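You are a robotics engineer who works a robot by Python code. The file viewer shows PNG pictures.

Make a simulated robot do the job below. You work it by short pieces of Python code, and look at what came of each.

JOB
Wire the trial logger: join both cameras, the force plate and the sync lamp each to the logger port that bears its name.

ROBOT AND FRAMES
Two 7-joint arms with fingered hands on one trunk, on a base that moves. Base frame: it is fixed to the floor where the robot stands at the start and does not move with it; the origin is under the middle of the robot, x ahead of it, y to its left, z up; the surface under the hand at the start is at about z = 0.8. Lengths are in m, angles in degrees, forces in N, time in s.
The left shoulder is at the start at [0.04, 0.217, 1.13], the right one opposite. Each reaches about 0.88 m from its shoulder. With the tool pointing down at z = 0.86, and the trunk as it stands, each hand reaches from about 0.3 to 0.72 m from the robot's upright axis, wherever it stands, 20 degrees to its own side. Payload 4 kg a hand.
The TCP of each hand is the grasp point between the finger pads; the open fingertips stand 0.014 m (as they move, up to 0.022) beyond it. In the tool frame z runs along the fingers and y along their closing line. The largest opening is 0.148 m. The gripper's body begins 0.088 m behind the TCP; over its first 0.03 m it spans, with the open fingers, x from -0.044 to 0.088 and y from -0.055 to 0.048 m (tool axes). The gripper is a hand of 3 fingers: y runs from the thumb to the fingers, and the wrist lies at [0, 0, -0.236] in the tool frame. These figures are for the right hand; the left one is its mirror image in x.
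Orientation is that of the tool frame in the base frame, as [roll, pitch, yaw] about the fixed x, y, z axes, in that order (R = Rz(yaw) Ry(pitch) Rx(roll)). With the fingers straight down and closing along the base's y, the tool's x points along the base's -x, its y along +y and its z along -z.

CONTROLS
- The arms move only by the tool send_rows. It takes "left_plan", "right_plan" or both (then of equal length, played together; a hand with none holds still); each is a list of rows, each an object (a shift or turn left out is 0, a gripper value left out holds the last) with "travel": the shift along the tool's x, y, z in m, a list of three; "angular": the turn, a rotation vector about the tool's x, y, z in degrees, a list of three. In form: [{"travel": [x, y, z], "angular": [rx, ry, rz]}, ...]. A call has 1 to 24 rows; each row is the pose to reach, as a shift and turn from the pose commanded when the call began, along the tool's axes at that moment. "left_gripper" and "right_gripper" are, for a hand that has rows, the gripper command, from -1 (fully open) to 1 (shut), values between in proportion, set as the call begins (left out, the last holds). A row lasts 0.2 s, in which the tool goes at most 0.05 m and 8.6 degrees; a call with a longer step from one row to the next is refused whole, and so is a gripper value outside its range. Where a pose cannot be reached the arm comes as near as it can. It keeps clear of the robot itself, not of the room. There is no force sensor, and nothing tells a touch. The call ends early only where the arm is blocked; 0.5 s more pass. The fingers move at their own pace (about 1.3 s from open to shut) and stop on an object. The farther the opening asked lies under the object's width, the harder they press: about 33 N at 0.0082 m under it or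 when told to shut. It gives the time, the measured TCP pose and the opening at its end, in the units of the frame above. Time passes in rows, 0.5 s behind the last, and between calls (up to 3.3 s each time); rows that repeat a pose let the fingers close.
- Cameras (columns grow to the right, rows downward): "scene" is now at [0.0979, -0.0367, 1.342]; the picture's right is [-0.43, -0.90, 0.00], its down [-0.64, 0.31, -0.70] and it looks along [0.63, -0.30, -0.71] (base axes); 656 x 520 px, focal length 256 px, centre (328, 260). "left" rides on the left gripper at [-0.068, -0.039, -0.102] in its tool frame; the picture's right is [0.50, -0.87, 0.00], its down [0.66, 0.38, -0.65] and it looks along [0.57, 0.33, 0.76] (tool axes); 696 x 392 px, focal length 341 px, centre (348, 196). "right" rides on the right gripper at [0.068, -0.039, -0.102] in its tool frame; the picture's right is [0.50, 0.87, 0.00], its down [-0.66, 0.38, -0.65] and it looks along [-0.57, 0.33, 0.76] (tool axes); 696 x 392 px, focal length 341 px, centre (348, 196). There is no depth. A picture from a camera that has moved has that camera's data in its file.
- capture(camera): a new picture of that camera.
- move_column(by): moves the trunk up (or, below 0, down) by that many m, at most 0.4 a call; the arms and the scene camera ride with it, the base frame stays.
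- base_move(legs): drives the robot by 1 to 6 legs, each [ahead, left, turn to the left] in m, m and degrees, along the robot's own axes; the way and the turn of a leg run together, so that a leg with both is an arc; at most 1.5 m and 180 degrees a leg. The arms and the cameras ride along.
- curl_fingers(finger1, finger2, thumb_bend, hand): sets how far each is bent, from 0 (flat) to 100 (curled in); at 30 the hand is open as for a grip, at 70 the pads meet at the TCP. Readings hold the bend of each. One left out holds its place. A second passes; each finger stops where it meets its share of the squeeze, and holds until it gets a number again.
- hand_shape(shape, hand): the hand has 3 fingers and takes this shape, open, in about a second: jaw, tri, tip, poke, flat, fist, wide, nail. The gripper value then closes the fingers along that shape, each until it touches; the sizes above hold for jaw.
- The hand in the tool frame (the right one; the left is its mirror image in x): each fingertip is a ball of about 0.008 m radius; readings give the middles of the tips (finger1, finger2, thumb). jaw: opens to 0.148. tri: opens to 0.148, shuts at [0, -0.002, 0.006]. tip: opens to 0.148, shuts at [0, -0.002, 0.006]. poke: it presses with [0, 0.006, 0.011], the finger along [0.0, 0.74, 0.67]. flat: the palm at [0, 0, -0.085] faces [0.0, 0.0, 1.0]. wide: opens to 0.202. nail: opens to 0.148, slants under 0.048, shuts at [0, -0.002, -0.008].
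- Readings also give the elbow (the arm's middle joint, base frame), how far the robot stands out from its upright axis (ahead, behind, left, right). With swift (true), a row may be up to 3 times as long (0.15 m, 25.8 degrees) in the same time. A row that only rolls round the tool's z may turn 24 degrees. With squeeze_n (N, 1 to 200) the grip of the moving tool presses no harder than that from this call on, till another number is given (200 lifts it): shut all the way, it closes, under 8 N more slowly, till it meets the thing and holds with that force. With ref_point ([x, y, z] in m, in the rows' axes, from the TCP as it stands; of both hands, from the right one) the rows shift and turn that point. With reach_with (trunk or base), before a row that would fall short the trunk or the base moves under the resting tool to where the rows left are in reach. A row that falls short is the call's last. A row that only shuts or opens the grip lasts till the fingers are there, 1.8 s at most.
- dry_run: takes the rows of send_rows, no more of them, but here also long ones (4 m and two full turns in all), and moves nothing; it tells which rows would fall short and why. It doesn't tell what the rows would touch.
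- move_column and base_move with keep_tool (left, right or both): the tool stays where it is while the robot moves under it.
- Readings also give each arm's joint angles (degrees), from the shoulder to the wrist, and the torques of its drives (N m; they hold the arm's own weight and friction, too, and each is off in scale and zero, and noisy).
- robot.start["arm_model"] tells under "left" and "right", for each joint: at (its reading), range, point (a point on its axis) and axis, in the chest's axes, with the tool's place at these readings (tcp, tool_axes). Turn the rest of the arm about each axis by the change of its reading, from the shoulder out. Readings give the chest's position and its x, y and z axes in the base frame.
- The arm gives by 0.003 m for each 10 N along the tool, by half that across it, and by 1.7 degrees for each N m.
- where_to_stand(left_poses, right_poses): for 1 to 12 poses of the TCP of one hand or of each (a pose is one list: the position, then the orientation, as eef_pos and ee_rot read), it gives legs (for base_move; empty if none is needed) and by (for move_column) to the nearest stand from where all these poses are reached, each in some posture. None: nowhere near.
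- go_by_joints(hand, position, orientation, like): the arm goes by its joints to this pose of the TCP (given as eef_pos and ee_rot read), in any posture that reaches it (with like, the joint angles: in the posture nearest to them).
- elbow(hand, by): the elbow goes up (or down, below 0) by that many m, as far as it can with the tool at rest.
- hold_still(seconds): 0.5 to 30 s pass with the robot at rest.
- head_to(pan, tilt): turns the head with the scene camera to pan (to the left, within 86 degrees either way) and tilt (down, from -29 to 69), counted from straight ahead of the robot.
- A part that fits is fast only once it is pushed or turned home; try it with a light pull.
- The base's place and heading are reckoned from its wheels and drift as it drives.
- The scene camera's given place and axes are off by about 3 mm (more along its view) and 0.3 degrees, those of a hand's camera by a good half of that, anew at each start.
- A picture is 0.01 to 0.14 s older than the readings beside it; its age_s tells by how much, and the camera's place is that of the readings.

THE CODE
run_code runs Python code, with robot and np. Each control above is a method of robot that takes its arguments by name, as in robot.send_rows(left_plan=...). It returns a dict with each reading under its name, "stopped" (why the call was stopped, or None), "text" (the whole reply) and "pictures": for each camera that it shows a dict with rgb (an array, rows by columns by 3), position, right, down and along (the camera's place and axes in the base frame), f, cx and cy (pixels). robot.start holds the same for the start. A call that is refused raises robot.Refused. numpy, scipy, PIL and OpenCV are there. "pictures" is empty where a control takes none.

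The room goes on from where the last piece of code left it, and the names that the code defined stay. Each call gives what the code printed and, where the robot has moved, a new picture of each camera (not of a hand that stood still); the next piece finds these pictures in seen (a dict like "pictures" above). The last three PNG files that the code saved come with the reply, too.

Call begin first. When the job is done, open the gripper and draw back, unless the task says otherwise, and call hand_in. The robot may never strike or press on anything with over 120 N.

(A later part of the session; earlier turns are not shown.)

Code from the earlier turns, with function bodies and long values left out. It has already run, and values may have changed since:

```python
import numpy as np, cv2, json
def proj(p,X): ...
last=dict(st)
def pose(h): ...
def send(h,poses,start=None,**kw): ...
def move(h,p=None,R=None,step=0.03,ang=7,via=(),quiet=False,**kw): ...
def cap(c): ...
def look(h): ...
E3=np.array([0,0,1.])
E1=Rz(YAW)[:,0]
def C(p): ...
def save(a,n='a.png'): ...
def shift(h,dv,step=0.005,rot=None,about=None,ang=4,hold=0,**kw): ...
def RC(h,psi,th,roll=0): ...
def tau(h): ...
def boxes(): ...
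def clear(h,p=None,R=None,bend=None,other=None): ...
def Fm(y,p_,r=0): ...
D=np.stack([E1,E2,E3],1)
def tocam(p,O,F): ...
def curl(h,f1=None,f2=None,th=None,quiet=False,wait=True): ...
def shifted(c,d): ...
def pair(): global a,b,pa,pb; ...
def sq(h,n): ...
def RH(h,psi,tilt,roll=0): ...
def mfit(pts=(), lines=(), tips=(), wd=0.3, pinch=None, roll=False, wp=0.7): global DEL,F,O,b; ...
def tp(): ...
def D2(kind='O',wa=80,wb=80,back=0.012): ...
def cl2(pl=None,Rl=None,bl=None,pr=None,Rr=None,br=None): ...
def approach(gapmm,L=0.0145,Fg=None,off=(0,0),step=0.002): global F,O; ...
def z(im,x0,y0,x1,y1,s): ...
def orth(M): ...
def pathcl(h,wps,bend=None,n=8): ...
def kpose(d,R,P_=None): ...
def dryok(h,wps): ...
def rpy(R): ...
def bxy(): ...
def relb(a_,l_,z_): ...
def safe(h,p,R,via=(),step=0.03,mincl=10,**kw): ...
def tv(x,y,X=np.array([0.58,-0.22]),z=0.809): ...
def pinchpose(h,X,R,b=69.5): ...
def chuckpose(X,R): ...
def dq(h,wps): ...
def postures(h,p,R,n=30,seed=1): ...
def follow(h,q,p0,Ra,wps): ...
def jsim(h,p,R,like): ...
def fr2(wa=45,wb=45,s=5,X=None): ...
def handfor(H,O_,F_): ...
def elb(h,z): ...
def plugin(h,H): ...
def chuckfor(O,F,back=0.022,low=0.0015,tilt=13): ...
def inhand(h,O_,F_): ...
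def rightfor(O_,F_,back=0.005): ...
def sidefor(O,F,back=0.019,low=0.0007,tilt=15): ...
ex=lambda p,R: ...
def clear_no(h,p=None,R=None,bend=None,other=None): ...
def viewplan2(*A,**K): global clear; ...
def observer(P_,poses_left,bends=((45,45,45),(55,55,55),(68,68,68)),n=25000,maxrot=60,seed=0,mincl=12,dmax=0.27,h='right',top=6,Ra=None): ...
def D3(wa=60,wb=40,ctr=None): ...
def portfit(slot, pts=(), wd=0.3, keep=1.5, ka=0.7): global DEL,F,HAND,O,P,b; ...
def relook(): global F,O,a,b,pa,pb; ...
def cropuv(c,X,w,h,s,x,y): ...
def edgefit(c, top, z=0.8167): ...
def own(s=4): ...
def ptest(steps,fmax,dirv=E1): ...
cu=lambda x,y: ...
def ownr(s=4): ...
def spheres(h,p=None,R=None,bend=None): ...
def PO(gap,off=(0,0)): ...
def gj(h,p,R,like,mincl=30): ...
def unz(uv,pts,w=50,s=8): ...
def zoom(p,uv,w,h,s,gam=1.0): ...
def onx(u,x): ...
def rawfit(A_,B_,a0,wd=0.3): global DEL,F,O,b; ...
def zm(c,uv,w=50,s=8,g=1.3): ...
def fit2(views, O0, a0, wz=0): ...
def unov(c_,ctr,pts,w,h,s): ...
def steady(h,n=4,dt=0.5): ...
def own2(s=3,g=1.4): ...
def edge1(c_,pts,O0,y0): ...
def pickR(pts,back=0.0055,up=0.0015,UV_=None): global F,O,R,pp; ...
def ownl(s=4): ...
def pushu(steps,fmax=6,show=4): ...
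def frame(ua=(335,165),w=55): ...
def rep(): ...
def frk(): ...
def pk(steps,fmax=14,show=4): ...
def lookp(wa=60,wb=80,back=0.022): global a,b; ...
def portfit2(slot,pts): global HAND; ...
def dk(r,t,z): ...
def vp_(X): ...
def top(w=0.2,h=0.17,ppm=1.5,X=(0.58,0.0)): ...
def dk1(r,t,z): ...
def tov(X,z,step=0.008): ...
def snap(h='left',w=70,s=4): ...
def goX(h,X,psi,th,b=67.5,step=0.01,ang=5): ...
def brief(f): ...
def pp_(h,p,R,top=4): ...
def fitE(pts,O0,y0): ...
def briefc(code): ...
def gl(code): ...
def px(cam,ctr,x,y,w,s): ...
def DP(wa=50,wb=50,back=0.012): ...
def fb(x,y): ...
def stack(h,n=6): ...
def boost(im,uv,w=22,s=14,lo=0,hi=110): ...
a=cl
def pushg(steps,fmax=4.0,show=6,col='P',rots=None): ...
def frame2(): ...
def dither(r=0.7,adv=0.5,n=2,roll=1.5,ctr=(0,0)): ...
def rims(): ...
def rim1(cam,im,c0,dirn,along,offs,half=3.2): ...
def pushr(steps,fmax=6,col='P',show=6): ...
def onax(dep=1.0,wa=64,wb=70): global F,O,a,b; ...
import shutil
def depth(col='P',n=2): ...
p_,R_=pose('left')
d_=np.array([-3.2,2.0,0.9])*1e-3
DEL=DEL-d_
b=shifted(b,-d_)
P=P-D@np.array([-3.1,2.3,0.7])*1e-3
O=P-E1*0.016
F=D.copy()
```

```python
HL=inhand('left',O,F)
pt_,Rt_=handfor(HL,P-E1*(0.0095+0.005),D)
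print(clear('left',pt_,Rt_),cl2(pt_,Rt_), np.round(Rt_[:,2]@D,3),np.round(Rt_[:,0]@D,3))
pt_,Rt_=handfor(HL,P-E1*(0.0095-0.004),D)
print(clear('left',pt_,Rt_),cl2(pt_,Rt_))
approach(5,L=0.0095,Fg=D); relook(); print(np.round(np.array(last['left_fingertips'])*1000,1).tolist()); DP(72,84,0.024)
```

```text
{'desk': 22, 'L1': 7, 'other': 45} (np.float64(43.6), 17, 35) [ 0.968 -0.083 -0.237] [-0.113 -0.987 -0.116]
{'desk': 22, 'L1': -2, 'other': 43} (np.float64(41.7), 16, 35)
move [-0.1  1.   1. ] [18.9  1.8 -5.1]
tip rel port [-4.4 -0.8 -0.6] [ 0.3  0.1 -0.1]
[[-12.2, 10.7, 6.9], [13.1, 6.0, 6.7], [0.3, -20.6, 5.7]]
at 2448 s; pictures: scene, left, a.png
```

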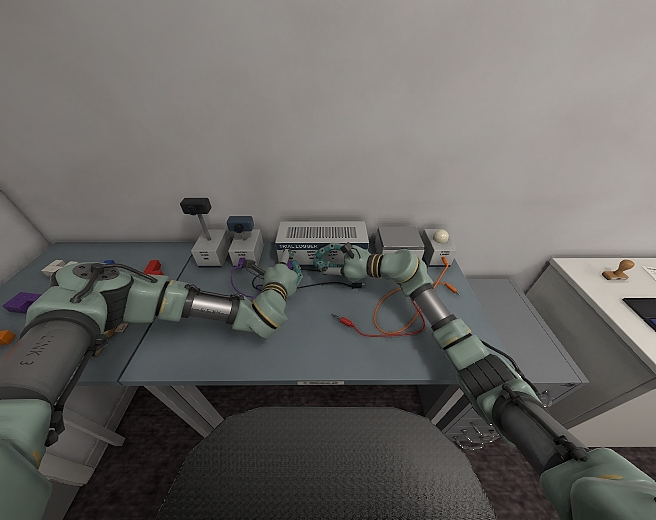

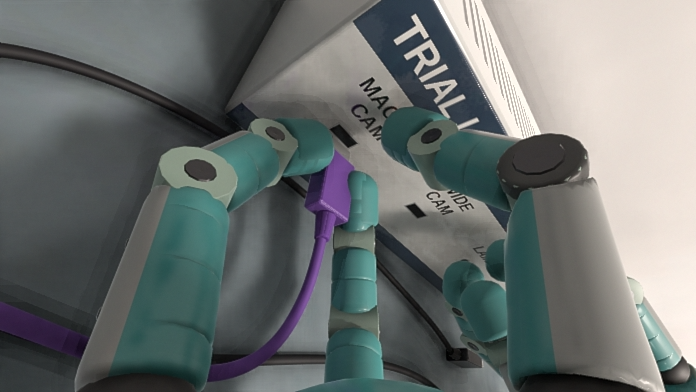

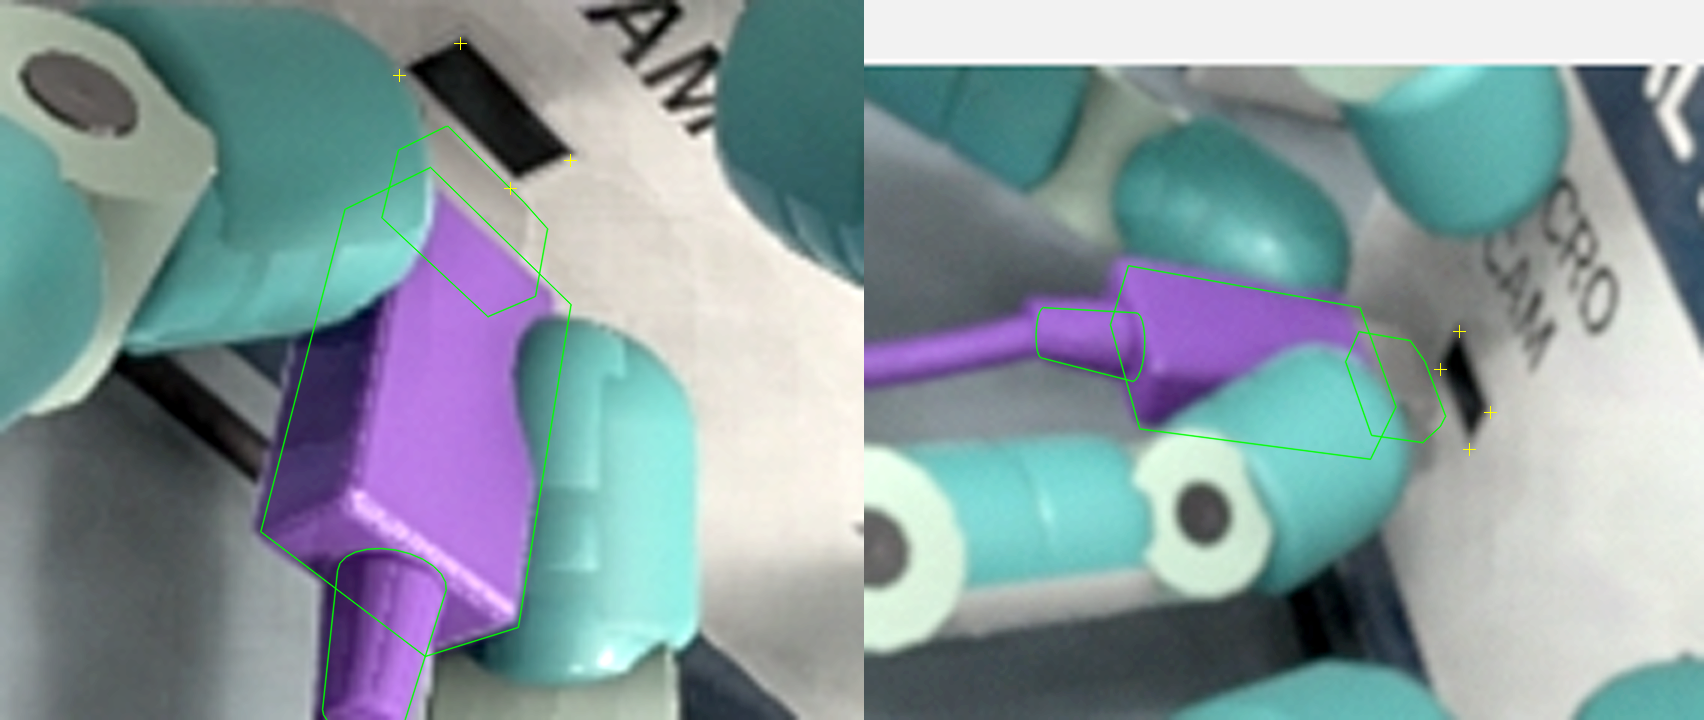

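```python
approach(2.0,L=0.0095,Fg=Fm(0,3,0),off=(0,0.3)); t0=tau('left'); relook(); print(depth()); rims(); save(frame2(),'b.png'); DP(60,70,0.012)
```

```text
move [1.9 0.8 0.9] [ 0.1 -2.9 -0.3]
tip rel port [-5.  -0.9 -0. ] [-0.   3.1 -0.1]
-4.3
  topA [1.66, 1.68, 1.51] topB [2.45, 1.77, 1.34] left [1.38] right [1.06]
at 2450 s; pictures: scene, left, b.png, a.png
```

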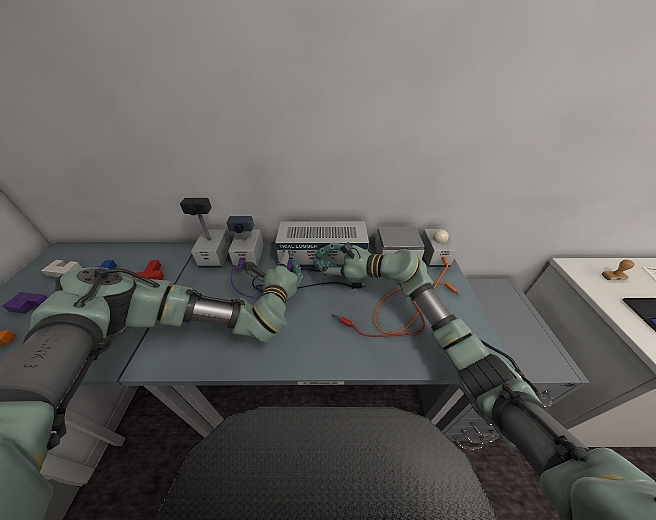

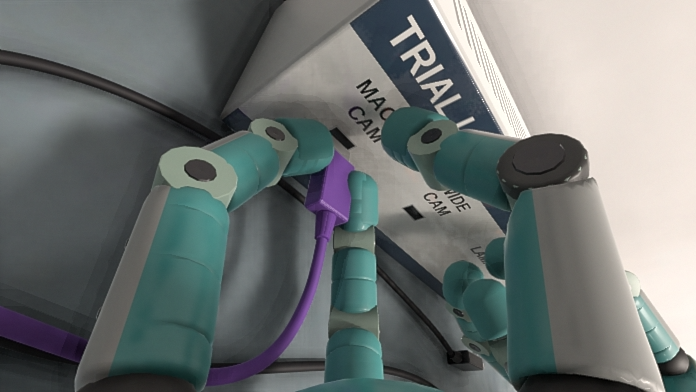

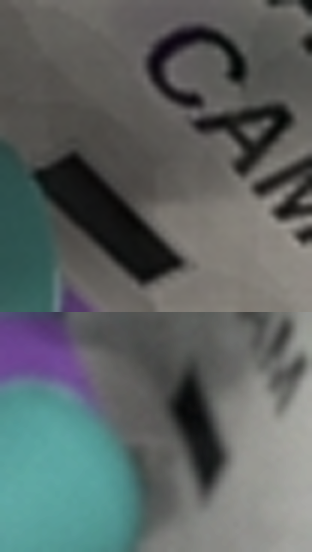

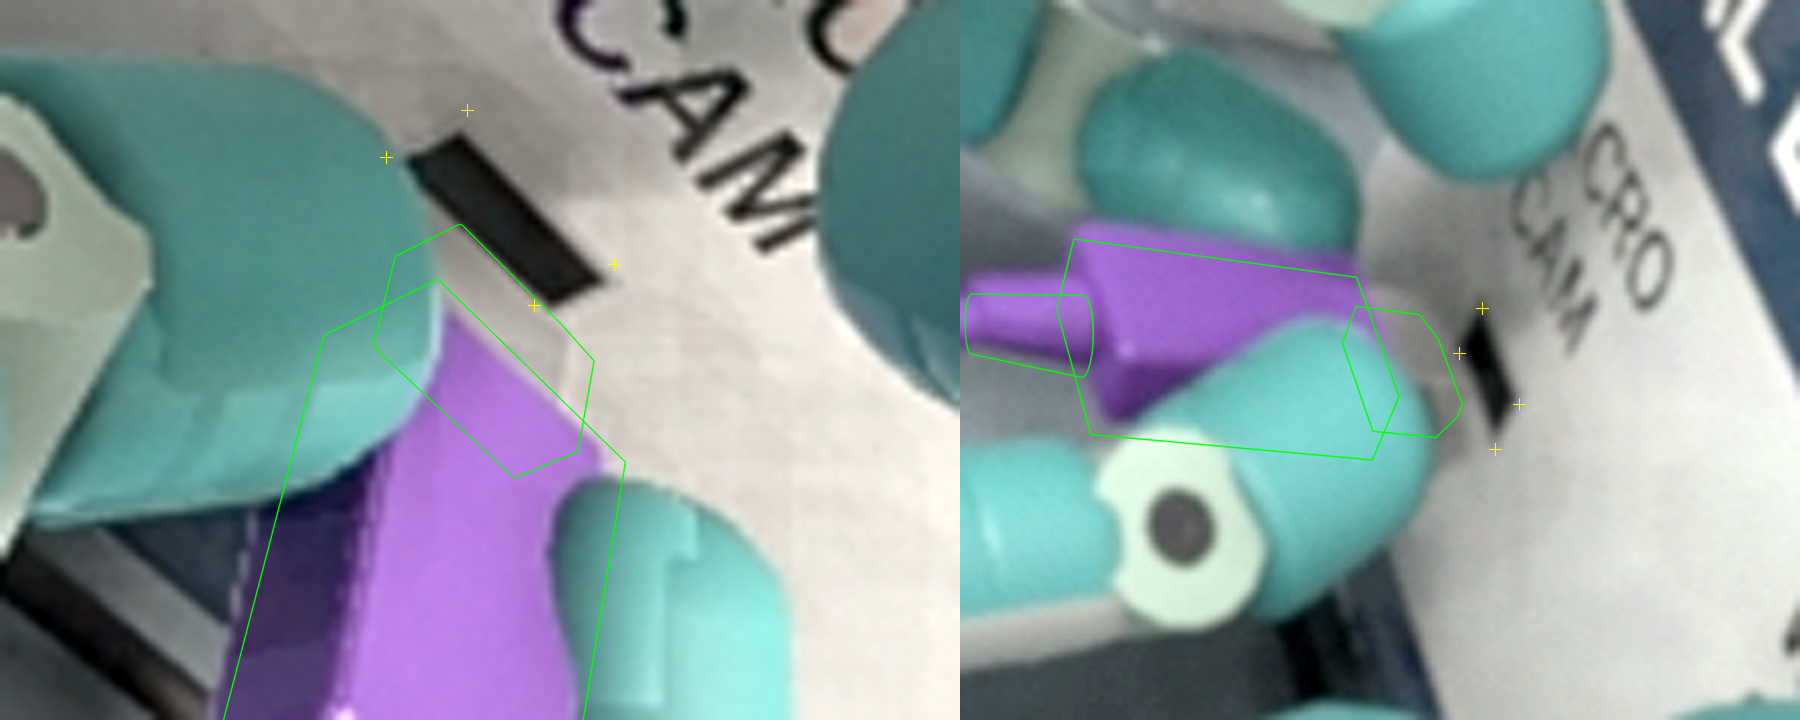

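```python
def frame2():
    l_=C(look('left')); r_=dict(b); r_['rgb']=cap('right')['rgb']
    A_=zoom(l_,AC if AC is not None else proj(l_,P),26,26,6)
    B_=np.clip(zoom(r_,proj(r_,P-E1*0.005),26,20,6)*1.45,0,255).astype(np.uint8)
    return np.vstack([A_,B_])
AC=(348,142)
pushr([(2.0,0,0),(1.3,0,0)],fmax=4)
```

```text
depth -2.6 F [-0.8 -0.2  0.5] [[-12.2, 10.7, 6.9], [13.1, 6.0, 6.7]]
  topA [1.94, 1.95, 1.86] topB [1.71, 1.38, 1.55] left [2.2] right [1.13]
depth -0.5 F [-2.2  0.7  0.9] [[-12.2, 10.7, 6.9], [13.1, 6.0, 6.7]]
  topA [1.51, 1.39, 1.23] topB [0.62, 0.5, 0.26] left [0.17] right [0.88]
at 2453 s; pictures: scene, left, a.png
```

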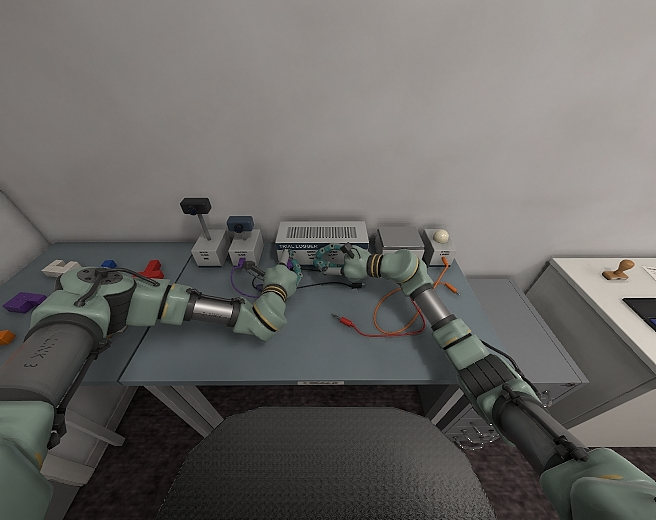

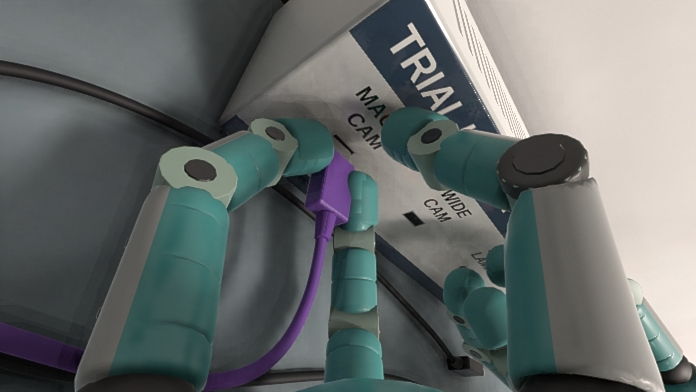

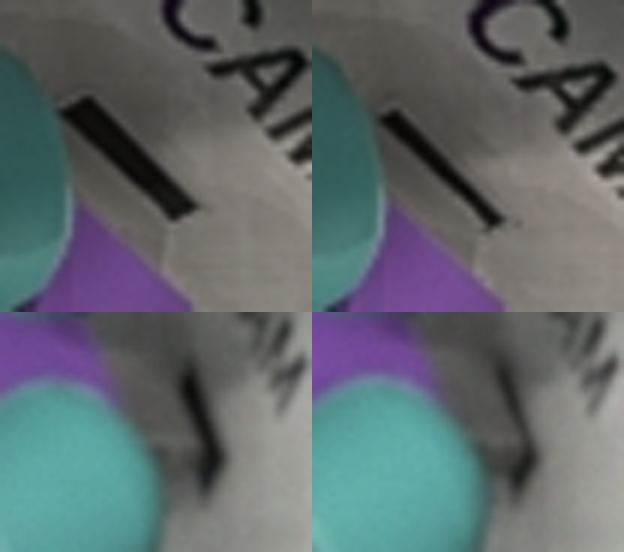

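```python
pushg([(0.3,-0.45,0.05)],fmax=6,rots=[(2,0,0)]); rims()
pushr([(0.8,0,0),(0.8,0,0)],fmax=7)
```

```text
depth -0.5 mid [-17.3   2.8   0.3] F [ 1.9 -0.8 -0.4] [[-12.2, 10.7, 6.9], [13.1, 6.0, 6.7]]
  topA [1.67, 1.51, 1.47] topB [0.88, 0.68, 0.08] left [0.19] right [0.73]
depth -0.1 F [-2.5  0.2  1.2] [[-12.2, 10.7, 6.9], [13.1, 6.0, 6.7]]
  topA [1.4, 1.45, 1.4] topB [0.69, 0.48, 0.03] left [0.13] right [0.76]
depth 0.1 F [-3.7 -0.2  1.2] [[-12.2, 10.7, 6.9], [13.1, 6.0, 6.7]]
  topA [0.82, 0.76, 0.8] topB [0.65, 0.43, 0.06] left [2.09] right [0.74]
at 2458 s; pictures: scene, a.png
```

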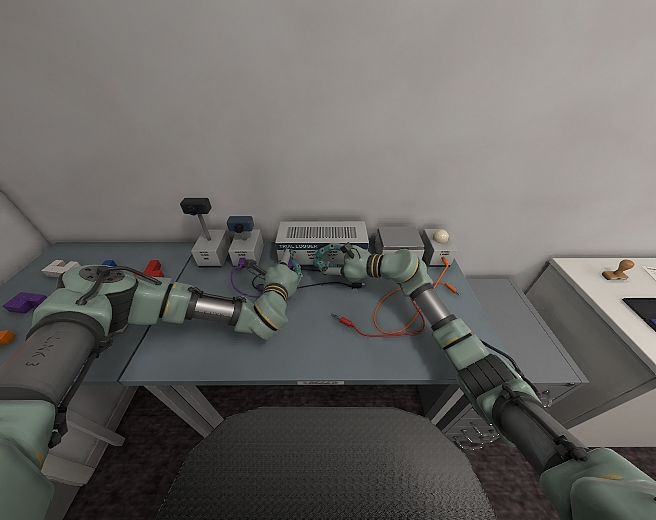

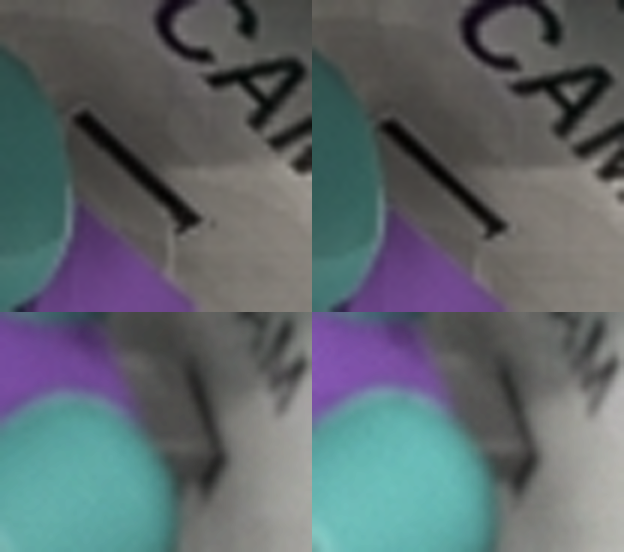

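```python
pushr([(-0.9,-0.5,0.1),(0.0,-0.3,0.0),(0.9,0,0)],fmax=7)
```

```text
depth 0.1 F [-1.4 -0.6  0.2] [[-12.4, 11.1, 6.4], [13.0, 6.0, 7.4]]
  topA [0.79, 0.86, 0.76] topB [0.61, 0.43, 0.06] left [1.94] right [0.76]
depth 0.3 F [-0.6  0.3  0.1] [[-12.2, 10.5, 6.0], [13.0, 6.0, 7.4]]
  topA [0.77, 0.84, 0.81] topB [0.65, 0.43, 0.07] left [2.05] right [0.72]
depth 0.6 F [-2.3  0.4  0.5] [[-12.2, 10.5, 6.0], [13.0, 6.0, 7.4]]
  topA [0.68, 0.73, 0.66] topB [0.49, 0.32, 0.16] left [2.05] right [0.56]
at 2462 s; pictures: scene, a.png
```

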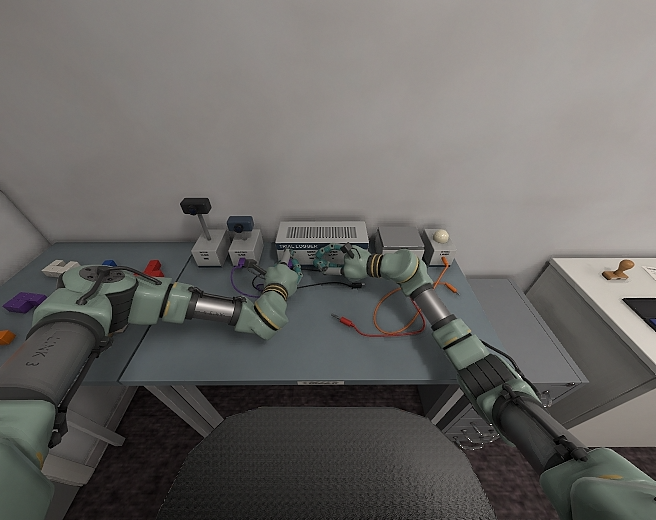

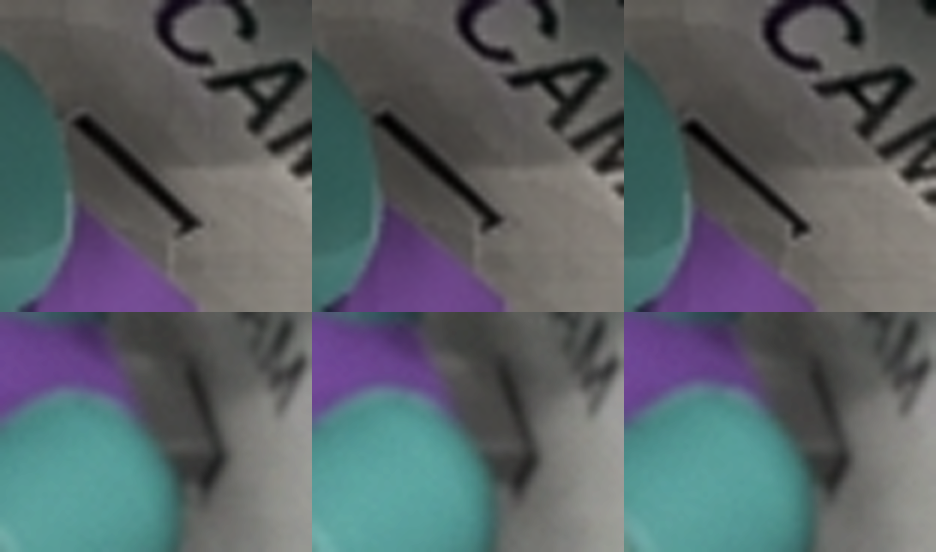

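```python
pushr([(0.3,-0.4,0.0),(0.8,-0.1,0.0),(0.8,0,0)],fmax=8)
```

```text
depth 0.6 F [-1.3 -0.4  0.2] [[-12.2, 10.5, 6.0], [13.0, 6.0, 7.4]]
  topA [0.65, 0.7, 0.7] topB [0.59, 0.33, 0.14] left [2.02] right [0.64]
depth 0.7 F [-4.5  0.9  0.9] [[-12.2, 10.5, 6.0], [13.0, 6.0, 7.4]]
  topA [1.03, 0.86, 0.55] topB [0.43, 0.24, -0.0] left [0.89] right [0.5]
depth 1.3 F [-3.2  0.9  0.9] [[-12.2, 10.5, 6.0], [13.0, 6.0, 7.4]]
  topA [0.94, 0.7, 0.51] topB [0.43, 0.25, -0.06] left [1.01] right [0.45]
at 2467 s; pictures: scene, a.png
```

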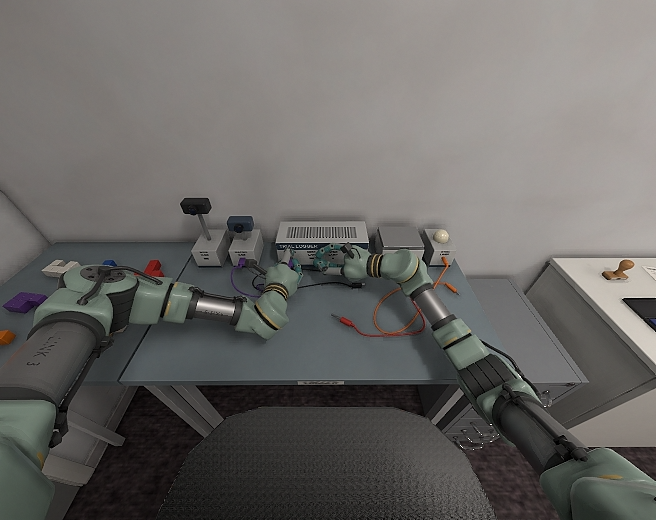

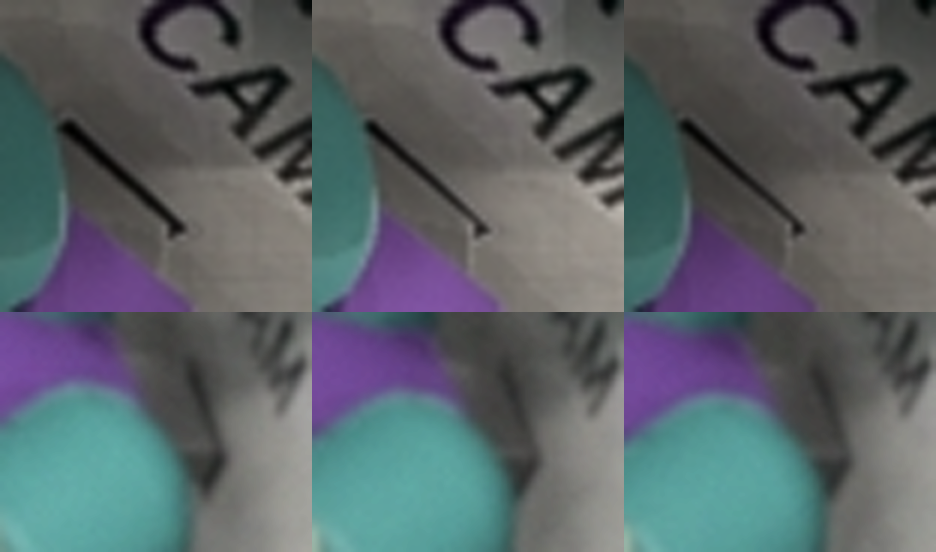

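```python
pushg([(0.5,0,-0.2),(0.7,0,0),(0.7,0,0)],fmax=9,rots=[(2,0,0),(0,0,0),(0,0,0)]); rims(); print(clear('left'))
shutil.copy('a.png','b.png'); onax(1.5,70,76)
```

```text
depth 1.3 mid [-15.9   1.1   1.6] F [-2.3 -0.2  0.1] [[-12.2, 10.5, 6.0], [13.0, 6.0, 7.4]]
depth 1.7 mid [-14.9   1.    1.7] F [-4.3  0.3  1. ] [[-12.2, 10.5, 6.0], [13.0, 6.0, 7.4]]
depth 1.9 mid [-14.6   1.    1.5] F [-5.   0.6  1. ] [[-12.2, 10.5, 6.0], [13.0, 6.0, 7.4]]
  topA [0.52, 0.47, 0.55] topB [0.3, 0.14, 0.29] left [0.15] right [0.42]
{'desk': 16, 'L1': 0, 'other': 45}
at 2471 s; pictures: scene, b.png, a.png
```

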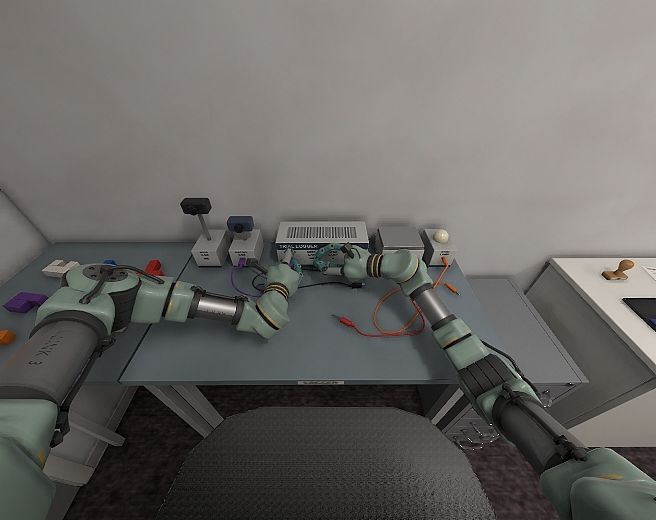

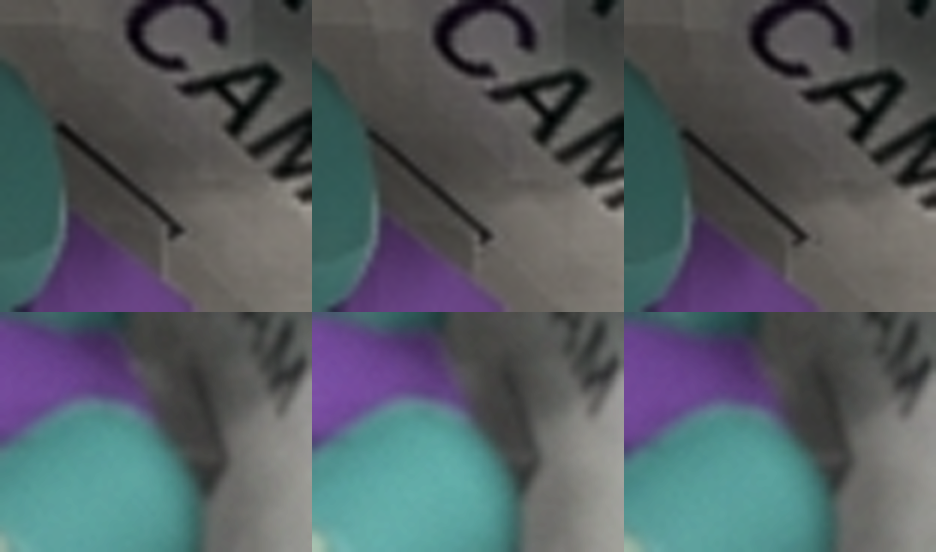

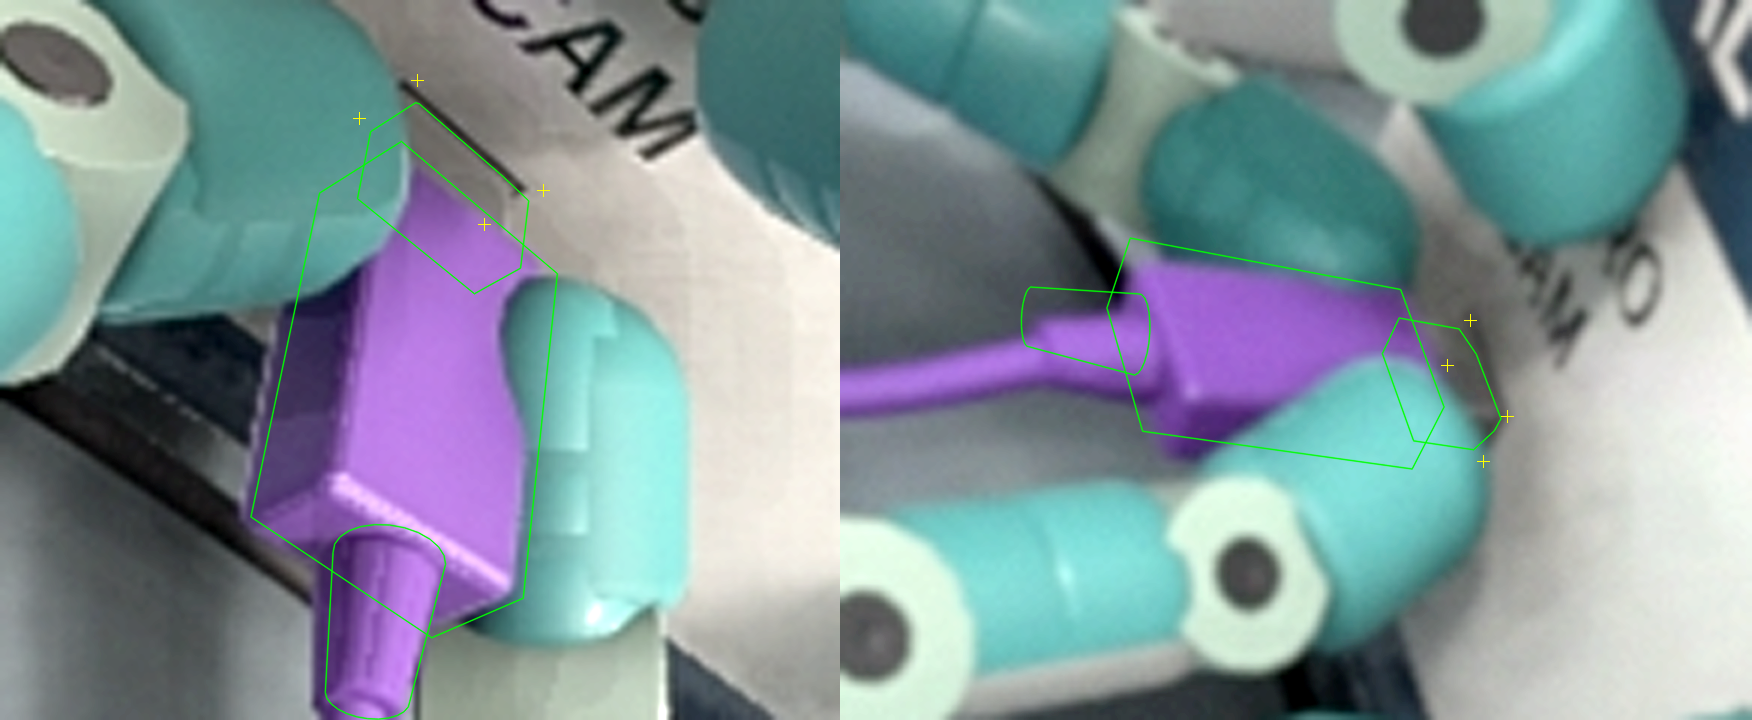

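```python
pushg([(0.6,0.4,0.3),(0.7,0.2,0.1),(0.7,0,0)],fmax=9); rims(); print(clear('left'),np.round(np.array(last['left_fingertips'][2])*1000,1))
shutil.copy('a.png','b.png'); onax(1.5,70,76)
```

```text
depth -8.5 mid [-13.7   1.   10.7] F [-4.8 -2.   0.6] [[-8.7, -2.4, 5.0], [4.8, 5.0, 3.5]]
depth 7.5 mid [-13.8  -0.8   3.7] F [-7.5 -1.2  1. ] [[-10.0, 5.8, 6.4], [10.6, 6.2, 6.6]]
depth 7.5 mid [-11.    0.4   3.1] F [-7.1  1.2 -0.1] [[-10.0, 5.8, 6.4], [10.6, 6.2, 6.6]]
  topA [-0.03, 0.0, 0.18] topB [1.56, 1.14, 0.67] left [0.01] right [0.02]
{'desk': 16, 'L1': -6, 'other': 46} [  0.5 -22.2   2.2]
at 2477 s; pictures: scene, left, b.png, a.png
```

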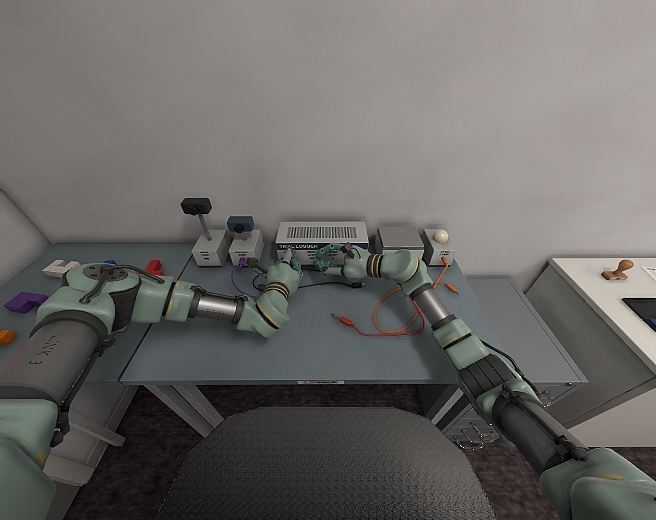

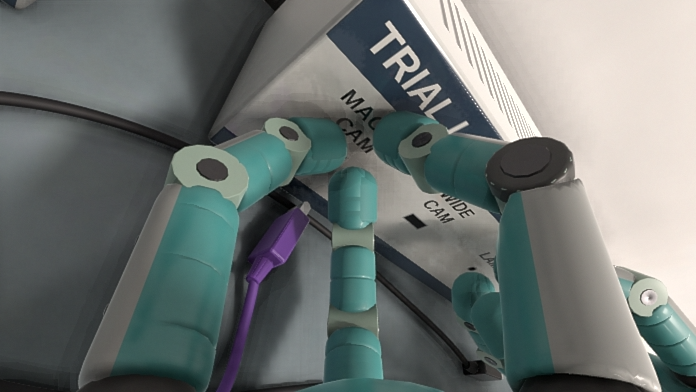

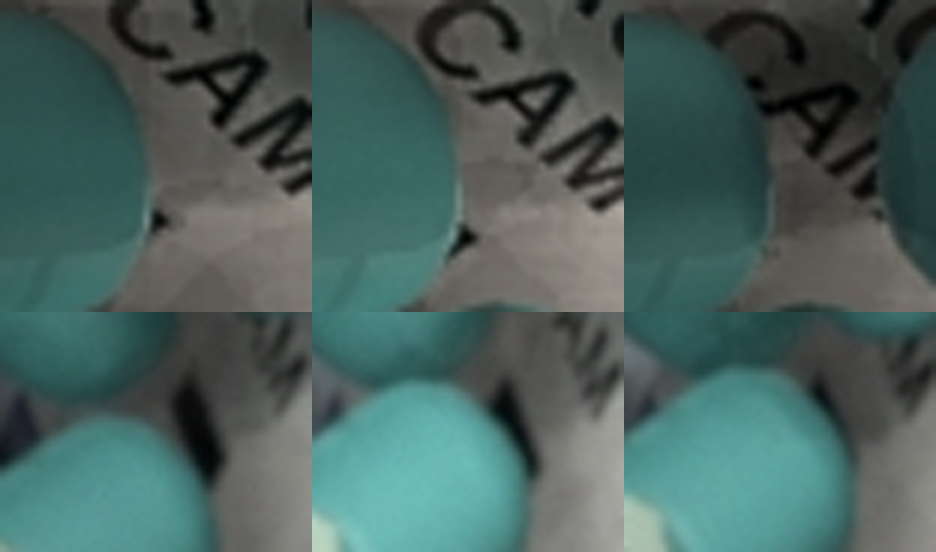

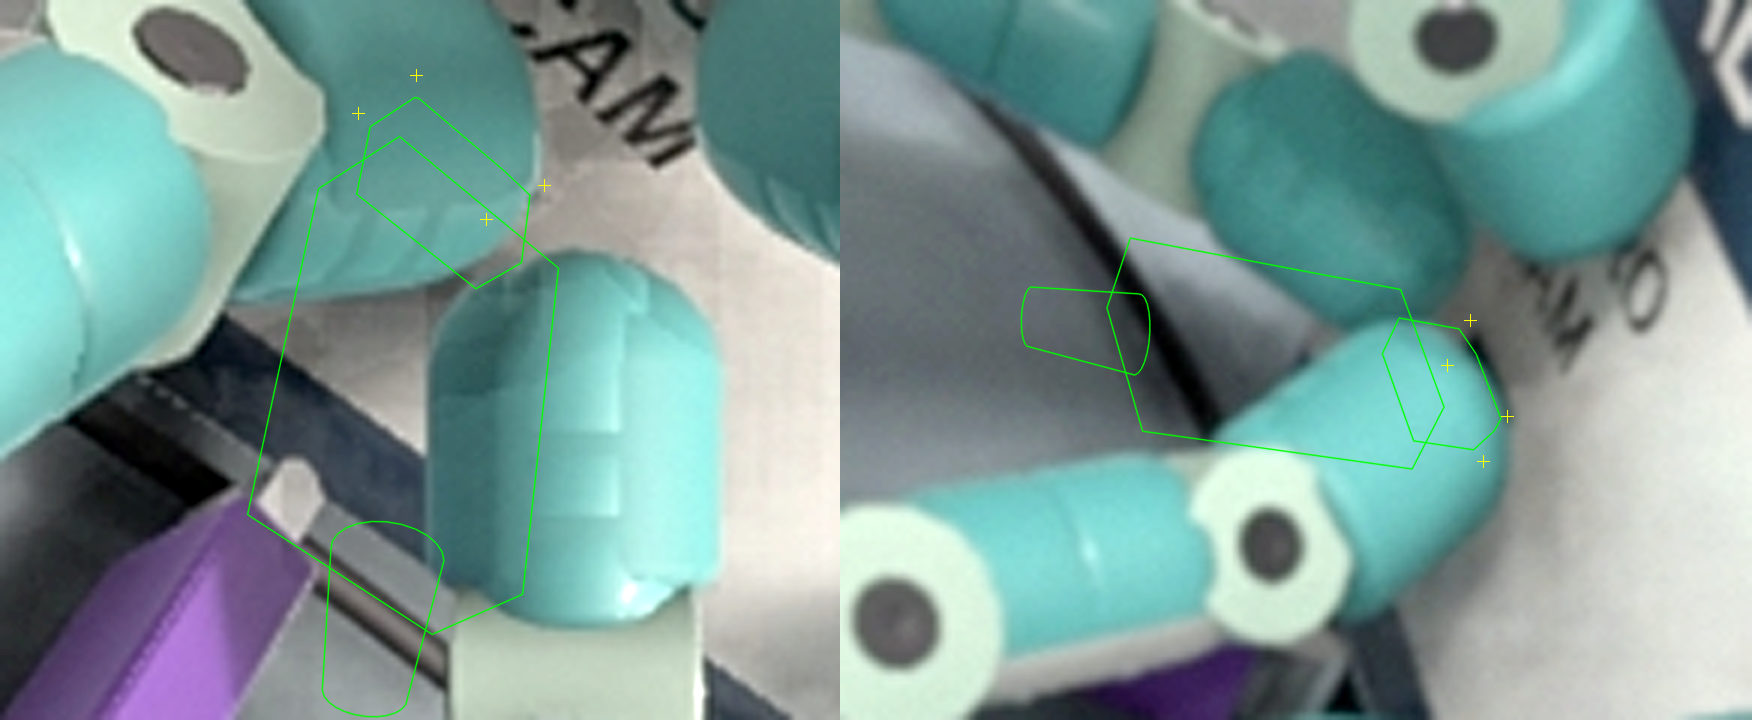

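```python
shift('left',-E1*0.02,step=0.005); shift('left',-E1*0.02+E3*0.03,step=0.01); sq('left',8); curl('left',60,60,60); pair()
save(np.hstack([a['rgb'],b['rgb']]))
```

```text
bend [60.0, 60.0, 60.0] tips [[-23.2, 13.2, 6.2], [22.6, 13.6, 6.4], [-0.1, -27.3, 6.1]]
at 2483 s; pictures: scene, left, a.png
```

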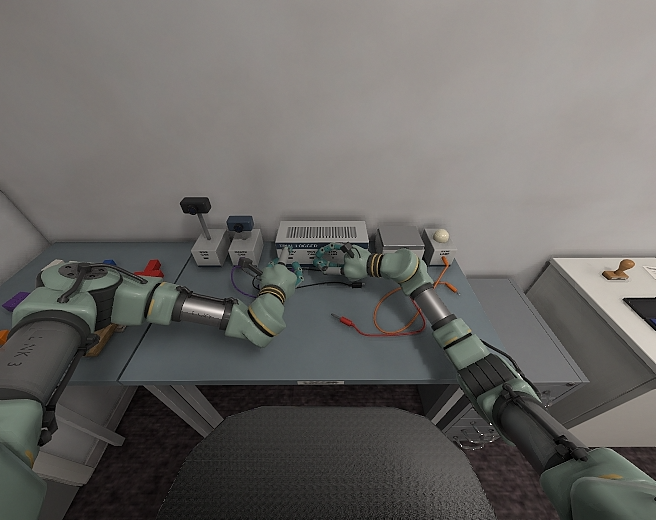

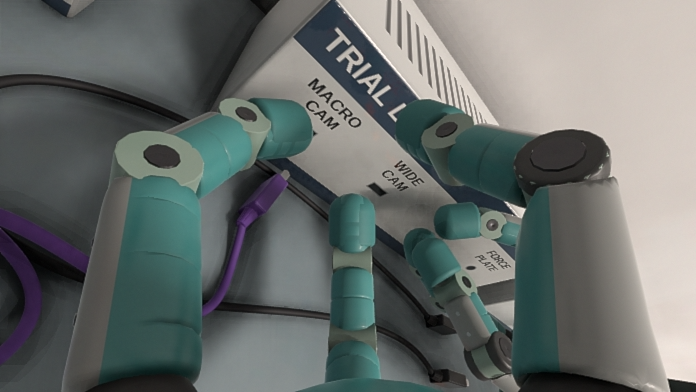

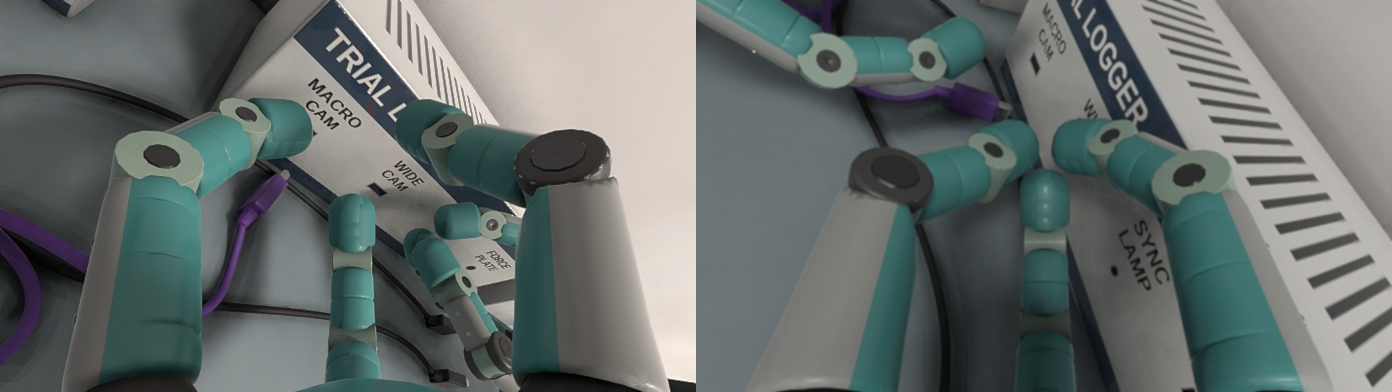

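```python
for f in [pair,D2,DP,mfit,tp,pinchpose,RC,RH,Fm,spheres,boxes,gj,elb,relb,goX,observer,dryok,move,send,pp_,dq]:
    try: brief(f)
    except Exception as e: print(f,e)
    print('---')
print(last['left_joint_angles'] if 'left_joint_angles' in last else last.keys())
```

```text
L1', 0.037, 0.229, 0.11, 0.059), ('FP', 0.061, 0.061, 0.11, 0.042), ('SL', 0.031, 0.031, 0.11, 0.029)) get_iter for_iter unpack_seq ->('n', 'l') ->('rr', 'dep') ->top
  B .append n PORT n [] np .array 0 rr unary_nega -0.05 build_list (1) np .array ('dep', 'l') top build_list (1) build_tupl (1) jump_backw
  end_for
  B .append 'WChead' PORT 'WC' [] np .array build_list (0.015, -0.04, 0.0) list_exten (1) np .array build_list (0.08, 0.04, 0.21) list_exten (1) build_tupl (1)
  B .append 'MChead' PORT 'MC' [] np .array build_list (0.015, -0.04, 0.0) list_exten (1) np .array build_list (0.08, 0.04, 0.125) list_exten (1) build_tupl (1)
  B .append 'bulb' PORT 'SL' [] np .array build_list (0.02, -0.02, 0.0) list_exten (1) np .array build_list (0.08, 0.02, 0.068) list_exten (1) build_tupl (1)
  B return_val
---
gj (h, p, R, like, mincl=30)
  jsim ('h', 'p') ('R', 'like') (4) unpack_seq ->('q1', 'c')
  min c .values (0) (1) mincl < pop_jump_i print 'NOT CLEAR' (1) return_con
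  upd robot .go_by_joints ('h', 'p') get_iter v build_list get_iter for_iter ->v float v (1) list_appen jump_backw end_for ->v rpy R (1) get_iter v build_list get_iter for_iter ->v float v (1) list_appen jump_backw end_for ->v q1 get_iter v build_list get_iter for_iter ->v float v (1) list_appen jump_backw end_for ->v ('hand', 'position', 'orientation', 'like') (4) (1) ->r print h pose h (1) 0 [] last h '_joint angles' + [] last h '_elbow' + [] r .get 'stopped' (1) (5) return_con ->v reraise ->v reraise ->v reraise
---
elb (h, z)
  z last h '_elbow' + [] 2 [] - ->by
  abs by (1) 0.01 > pop_jump_i upd robot .elbow h float by (1) ('hand', 'by') (2) (1)
  print '  elbow' last h '_elbow' + [] last h '_joint angles' + [] (3) return_con
---
relb (a_, l_, z_)
  bxy (0) E1 a_ * + E2 l_ * + E3 z_ * + return_val
---
goX (h, X, psi, th, b=67.5, step=0.01, ang=5)
  RC ('h', 'psi') th (3) ->R_ pinchpose h np .array X float (2) ('R_', 'b') ('b',) (4) ->p_
  ('p_', 'R_') build_tupl return_val
---
observer (P_, poses_left, bends=((45, 45, 45), (55, 55, 55), (68, 68, 68)), n=25000, maxrot=60, seed=0, mincl=12, dmax=0.27, h='right', top=6, Ra=None)
  np .random .default_rng seed (1) ->rng CAMT h [] unpack_seq ->('c', 'M') orth M (1) ->('M', 'Ra') pop_jump_i pose h (1) 1 [] jump_forwa Ra ->Ra build_list ->('res', 'P_') E1 0.008 * - ->T
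  np .vstack poses_left get_iter p R build_list get_iter for_iter unpack_seq ->p ->R spheres 'left' p R (65, 65, 62) (4) list_appen jump_backw end_for ->R ->p (1) ->SL_
  range n (1) get_iter for_iter ->k
  rng .uniform 55 85 (2) ->az rng .uniform 5 40 (2) ->el rng .uniform 0.15 dmax (2) ->d bends k len bends (1) % [] ->bend
  np .cos np .radians el (1) (1) E1 unary_nega np .cos np .radians az (1) (1) * E2 np .sin np .radians az (1) (1) * - * E3 np .sin np .radians el (1) (1) * + ->v T d v * + ->cp
  Rot .from_rotvec rng .normal 3 ('size',) (1) np .radians maxrot (1) * 2 / (1) .as_matrix (0) Ra @ ->R
  R M @ .T v unary_nega @ ->x
  x 2 [] 0.3 < pop_jump_i jump_backw
  np .array 348 196 build_list (1) 341 x None 2 binary_sli * x 2 [] / + ->u
  70 u 0 [] < pop_jump_i 626 < pop_jump_i jump_forwa jump_forwa 45 u 1 [] < pop_jump_i 345 < pop_jump_i jump_forwa jump_backw
  cp R c @ - ->p spheres h p R bend (4) ->S
  S None None build_slic 2 build_tupl [] S None None build_slic 3 build_tupl [] - .min (0) 0.802 mincl 0.001 * + < pop_jump_i jump_backw
  np .clip S None 36 build_slic None 3 build_slic build_tupl [] cp - v unary_nega @ 0 d (3) ->t np .linalg .norm S None 36 build_slic None 3 build_slic build_tupl [] cp - np .outer t v (2) + 1 ('axis',) (2) 0.012 - np .maximum t 0.03 (2) / ->occ
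  occ .min (0) 0.025 d / < pop_jump_i jump_backw
  np .linalg .norm S None None build_slic None None 3 build_slic build_tupl [] SL_ None None None build_slic None 3 build_slic build_tupl [] - 2 ('axis',) (2) S None None build_slic None 3 build_tupl [] - SL_ None None None build_slic 3 build_tupl [] - .min (0) 0.015 < pop_jump_i jump_backw
  clear_no h p R bend (4) ->cl
  min cl .values (0) (1) mincl < pop_jump_i jump_backw
  np .degrees np .linalg .norm Rot .from_matrix R Ra .T @ (1) .as_rotvec (0) (1) (1) ->rot
  res .append d x 2 [] * 1000 * 0.6 rot * + 1.2 el * + p R bend d az el rot u cl build_tupl (1) jump_backw
  end_for
  res .sort <code> make_funct ('key',) (1)
  res None top binary_sli get_iter for_iter ->r_ print round r_ 0 [] (1) np .round r_ 1 [] 3 (2) r_ 3 [] 'd %.3f az %d el %d rot %d' r_ 4 8 binary_sli % np .round r_ 8 [] (1) r_ 9 [] (6) jump_backw end_for
  res None top binary_sli return_val
  ->R ->p reraise
---
dryok (h, wps)
  pose h (1) unpack_seq ->('p0', 'Ra')
  robot .dry_run () build_map h '_plan' + wps get_iter p R build_list get_iter for_iter unpack_seq ->('p', 'R') rel ('p0', 'Ra') np .array p float (2) R (4) list_appen jump_backw end_for ->R ->p build_map dict_merge (1) ->r 'every row is in reach' r 'text' [] contains_o ->ok
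  ok to_bool pop_jump_i print r 'text' [] (1)
  ok return_val
  ->R ->p reraise
---
move (h, p=None, R=None, step=0.03, ang=7, via=(), quiet=False, **kw)
  pose h (1) unpack_seq ->('p0', 'Ra')
  p pop_jump_i p0 jump_forwa np .array p float (2) ->('p', 'R') pop_jump_i Ra jump_forwa R ->R
  build_list ->('poses', 'p0') Ra ->('b', 'a')
  list via (1) ('p', 'R') build_tupl build_list + get_iter for_iter unpack_seq ->('pp', 'RR')
  np .array pp float (2) ->('pp', 'poses') interp ('a', 'b') ('pp', 'RR') ('step', 'ang') (6) += ->('poses', 'pp') RR ->('b', 'a') jump_backw
  end_for
  send ('h', 'poses') build_tupl build_map kw dict_merge (1) ->r
  pose h (1) unpack_seq ->q ->Q
  quiet to_bool pop_jump_i print h 'at' q 'err mm' np .round q p - 1000.0 * 1 (2) 'deg' np .round Rot .from_matrix Q R .T @ (1) .as_rotvec True ('degrees',) (1) 1 (2) 'q' last h '_joint angles' + [] (9)
  r return_val
---
send (h, poses, start=None, **kw)
  start pop_jump_i start jump_forwa pose h (1) unpack_seq ->('p0', 'Ra')
  None ->r
  poses to_bool pop_jump_i
  poses None 24 binary_sli poses 24 None binary_sli ->('poses', 'ch')
  upd robot .send_rows () build_map h '_plan' + ch get_iter p R build_list get_iter for_iter unpack_seq ->('p', 'R') rel ('p0', 'Ra') ('p', 'R') (4) list_appen jump_backw end_for ->R ->p build_map dict_merge kw dict_merge (1) (1) ->r
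  PIC .update r 'pictures' [] (1)
  r .get 'stopped' (1) to_bool pop_jump_i print r 'text' [] -600 None binary_sli (1)
  r return_val
  ch -1 [] unpack_seq ->('p0', 'Ra')
  poses to_bool pop_jump_i jump_backw
  r return_val
  ->R ->p reraise
---
pp_ (h, p, R, top=4)
  postures ('h', 'p') R (3) ->r
  sorted r <code> make_funct ('key',) (2) None top binary_sli ->r
  r get_iter for_iter unpack_seq ->('q', 'm') ->e print '   ' h np .round q (1) .astype int (1) .tolist (0) round float m (1) (1) np .round e 2 (2) (5) jump_backw end_for
  r to_bool pop_jump_i print '   ' h 'NONE' (3) return_con return_con
---
dq (h, wps)
  pose h (1) unpack_seq ->('p0', 'Ra')
  robot .dry_run () build_map h '_plan' + wps get_iter p R build_list get_iter for_iter unpack_seq ->('p', 'R') rel ('p0', 'Ra') np .array p float (2) R (4) list_appen jump_backw end_for ->R ->p build_map dict_merge (1) 'text' [] ->t
  'every row is in reach' t contains_o pop_jump_i 'ok' return_val t .split '\n' (1) 0 [] 27 135 binary_sli return_val
  ->R ->p reraise
---
dict_keys(['stopped', 'text', 'time', 'left_eef_pos', 'left_ee_rot', 'left_grip_width', 'left_shape', 'left_bend', 'left_fingertips', 'left_joint angles', 'left_joint torques', 'left_elbow', 'right_eef_pos', 'right_ee_rot', 'right_grip_width', 'right_shape', 'right_bend', 'right_fingertips', 'right_joint angles', 'right_joint torques', 'right_elbow', 'trunk travel left (down, up)', 'robot x, y, heading', 'stands out', 'chest position', 'chest axes', 'head pan, tilt', 'pictures', 'arm_model', "left joints allow a turn about the tool's z of", 'left hand out of reach, approached as far as the arm can', "right joints allow a turn about the tool's z of", 'right hand out of reach, approached as far as the arm can'])
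at 2483 s; pictures: none, as the robot has not moved
```

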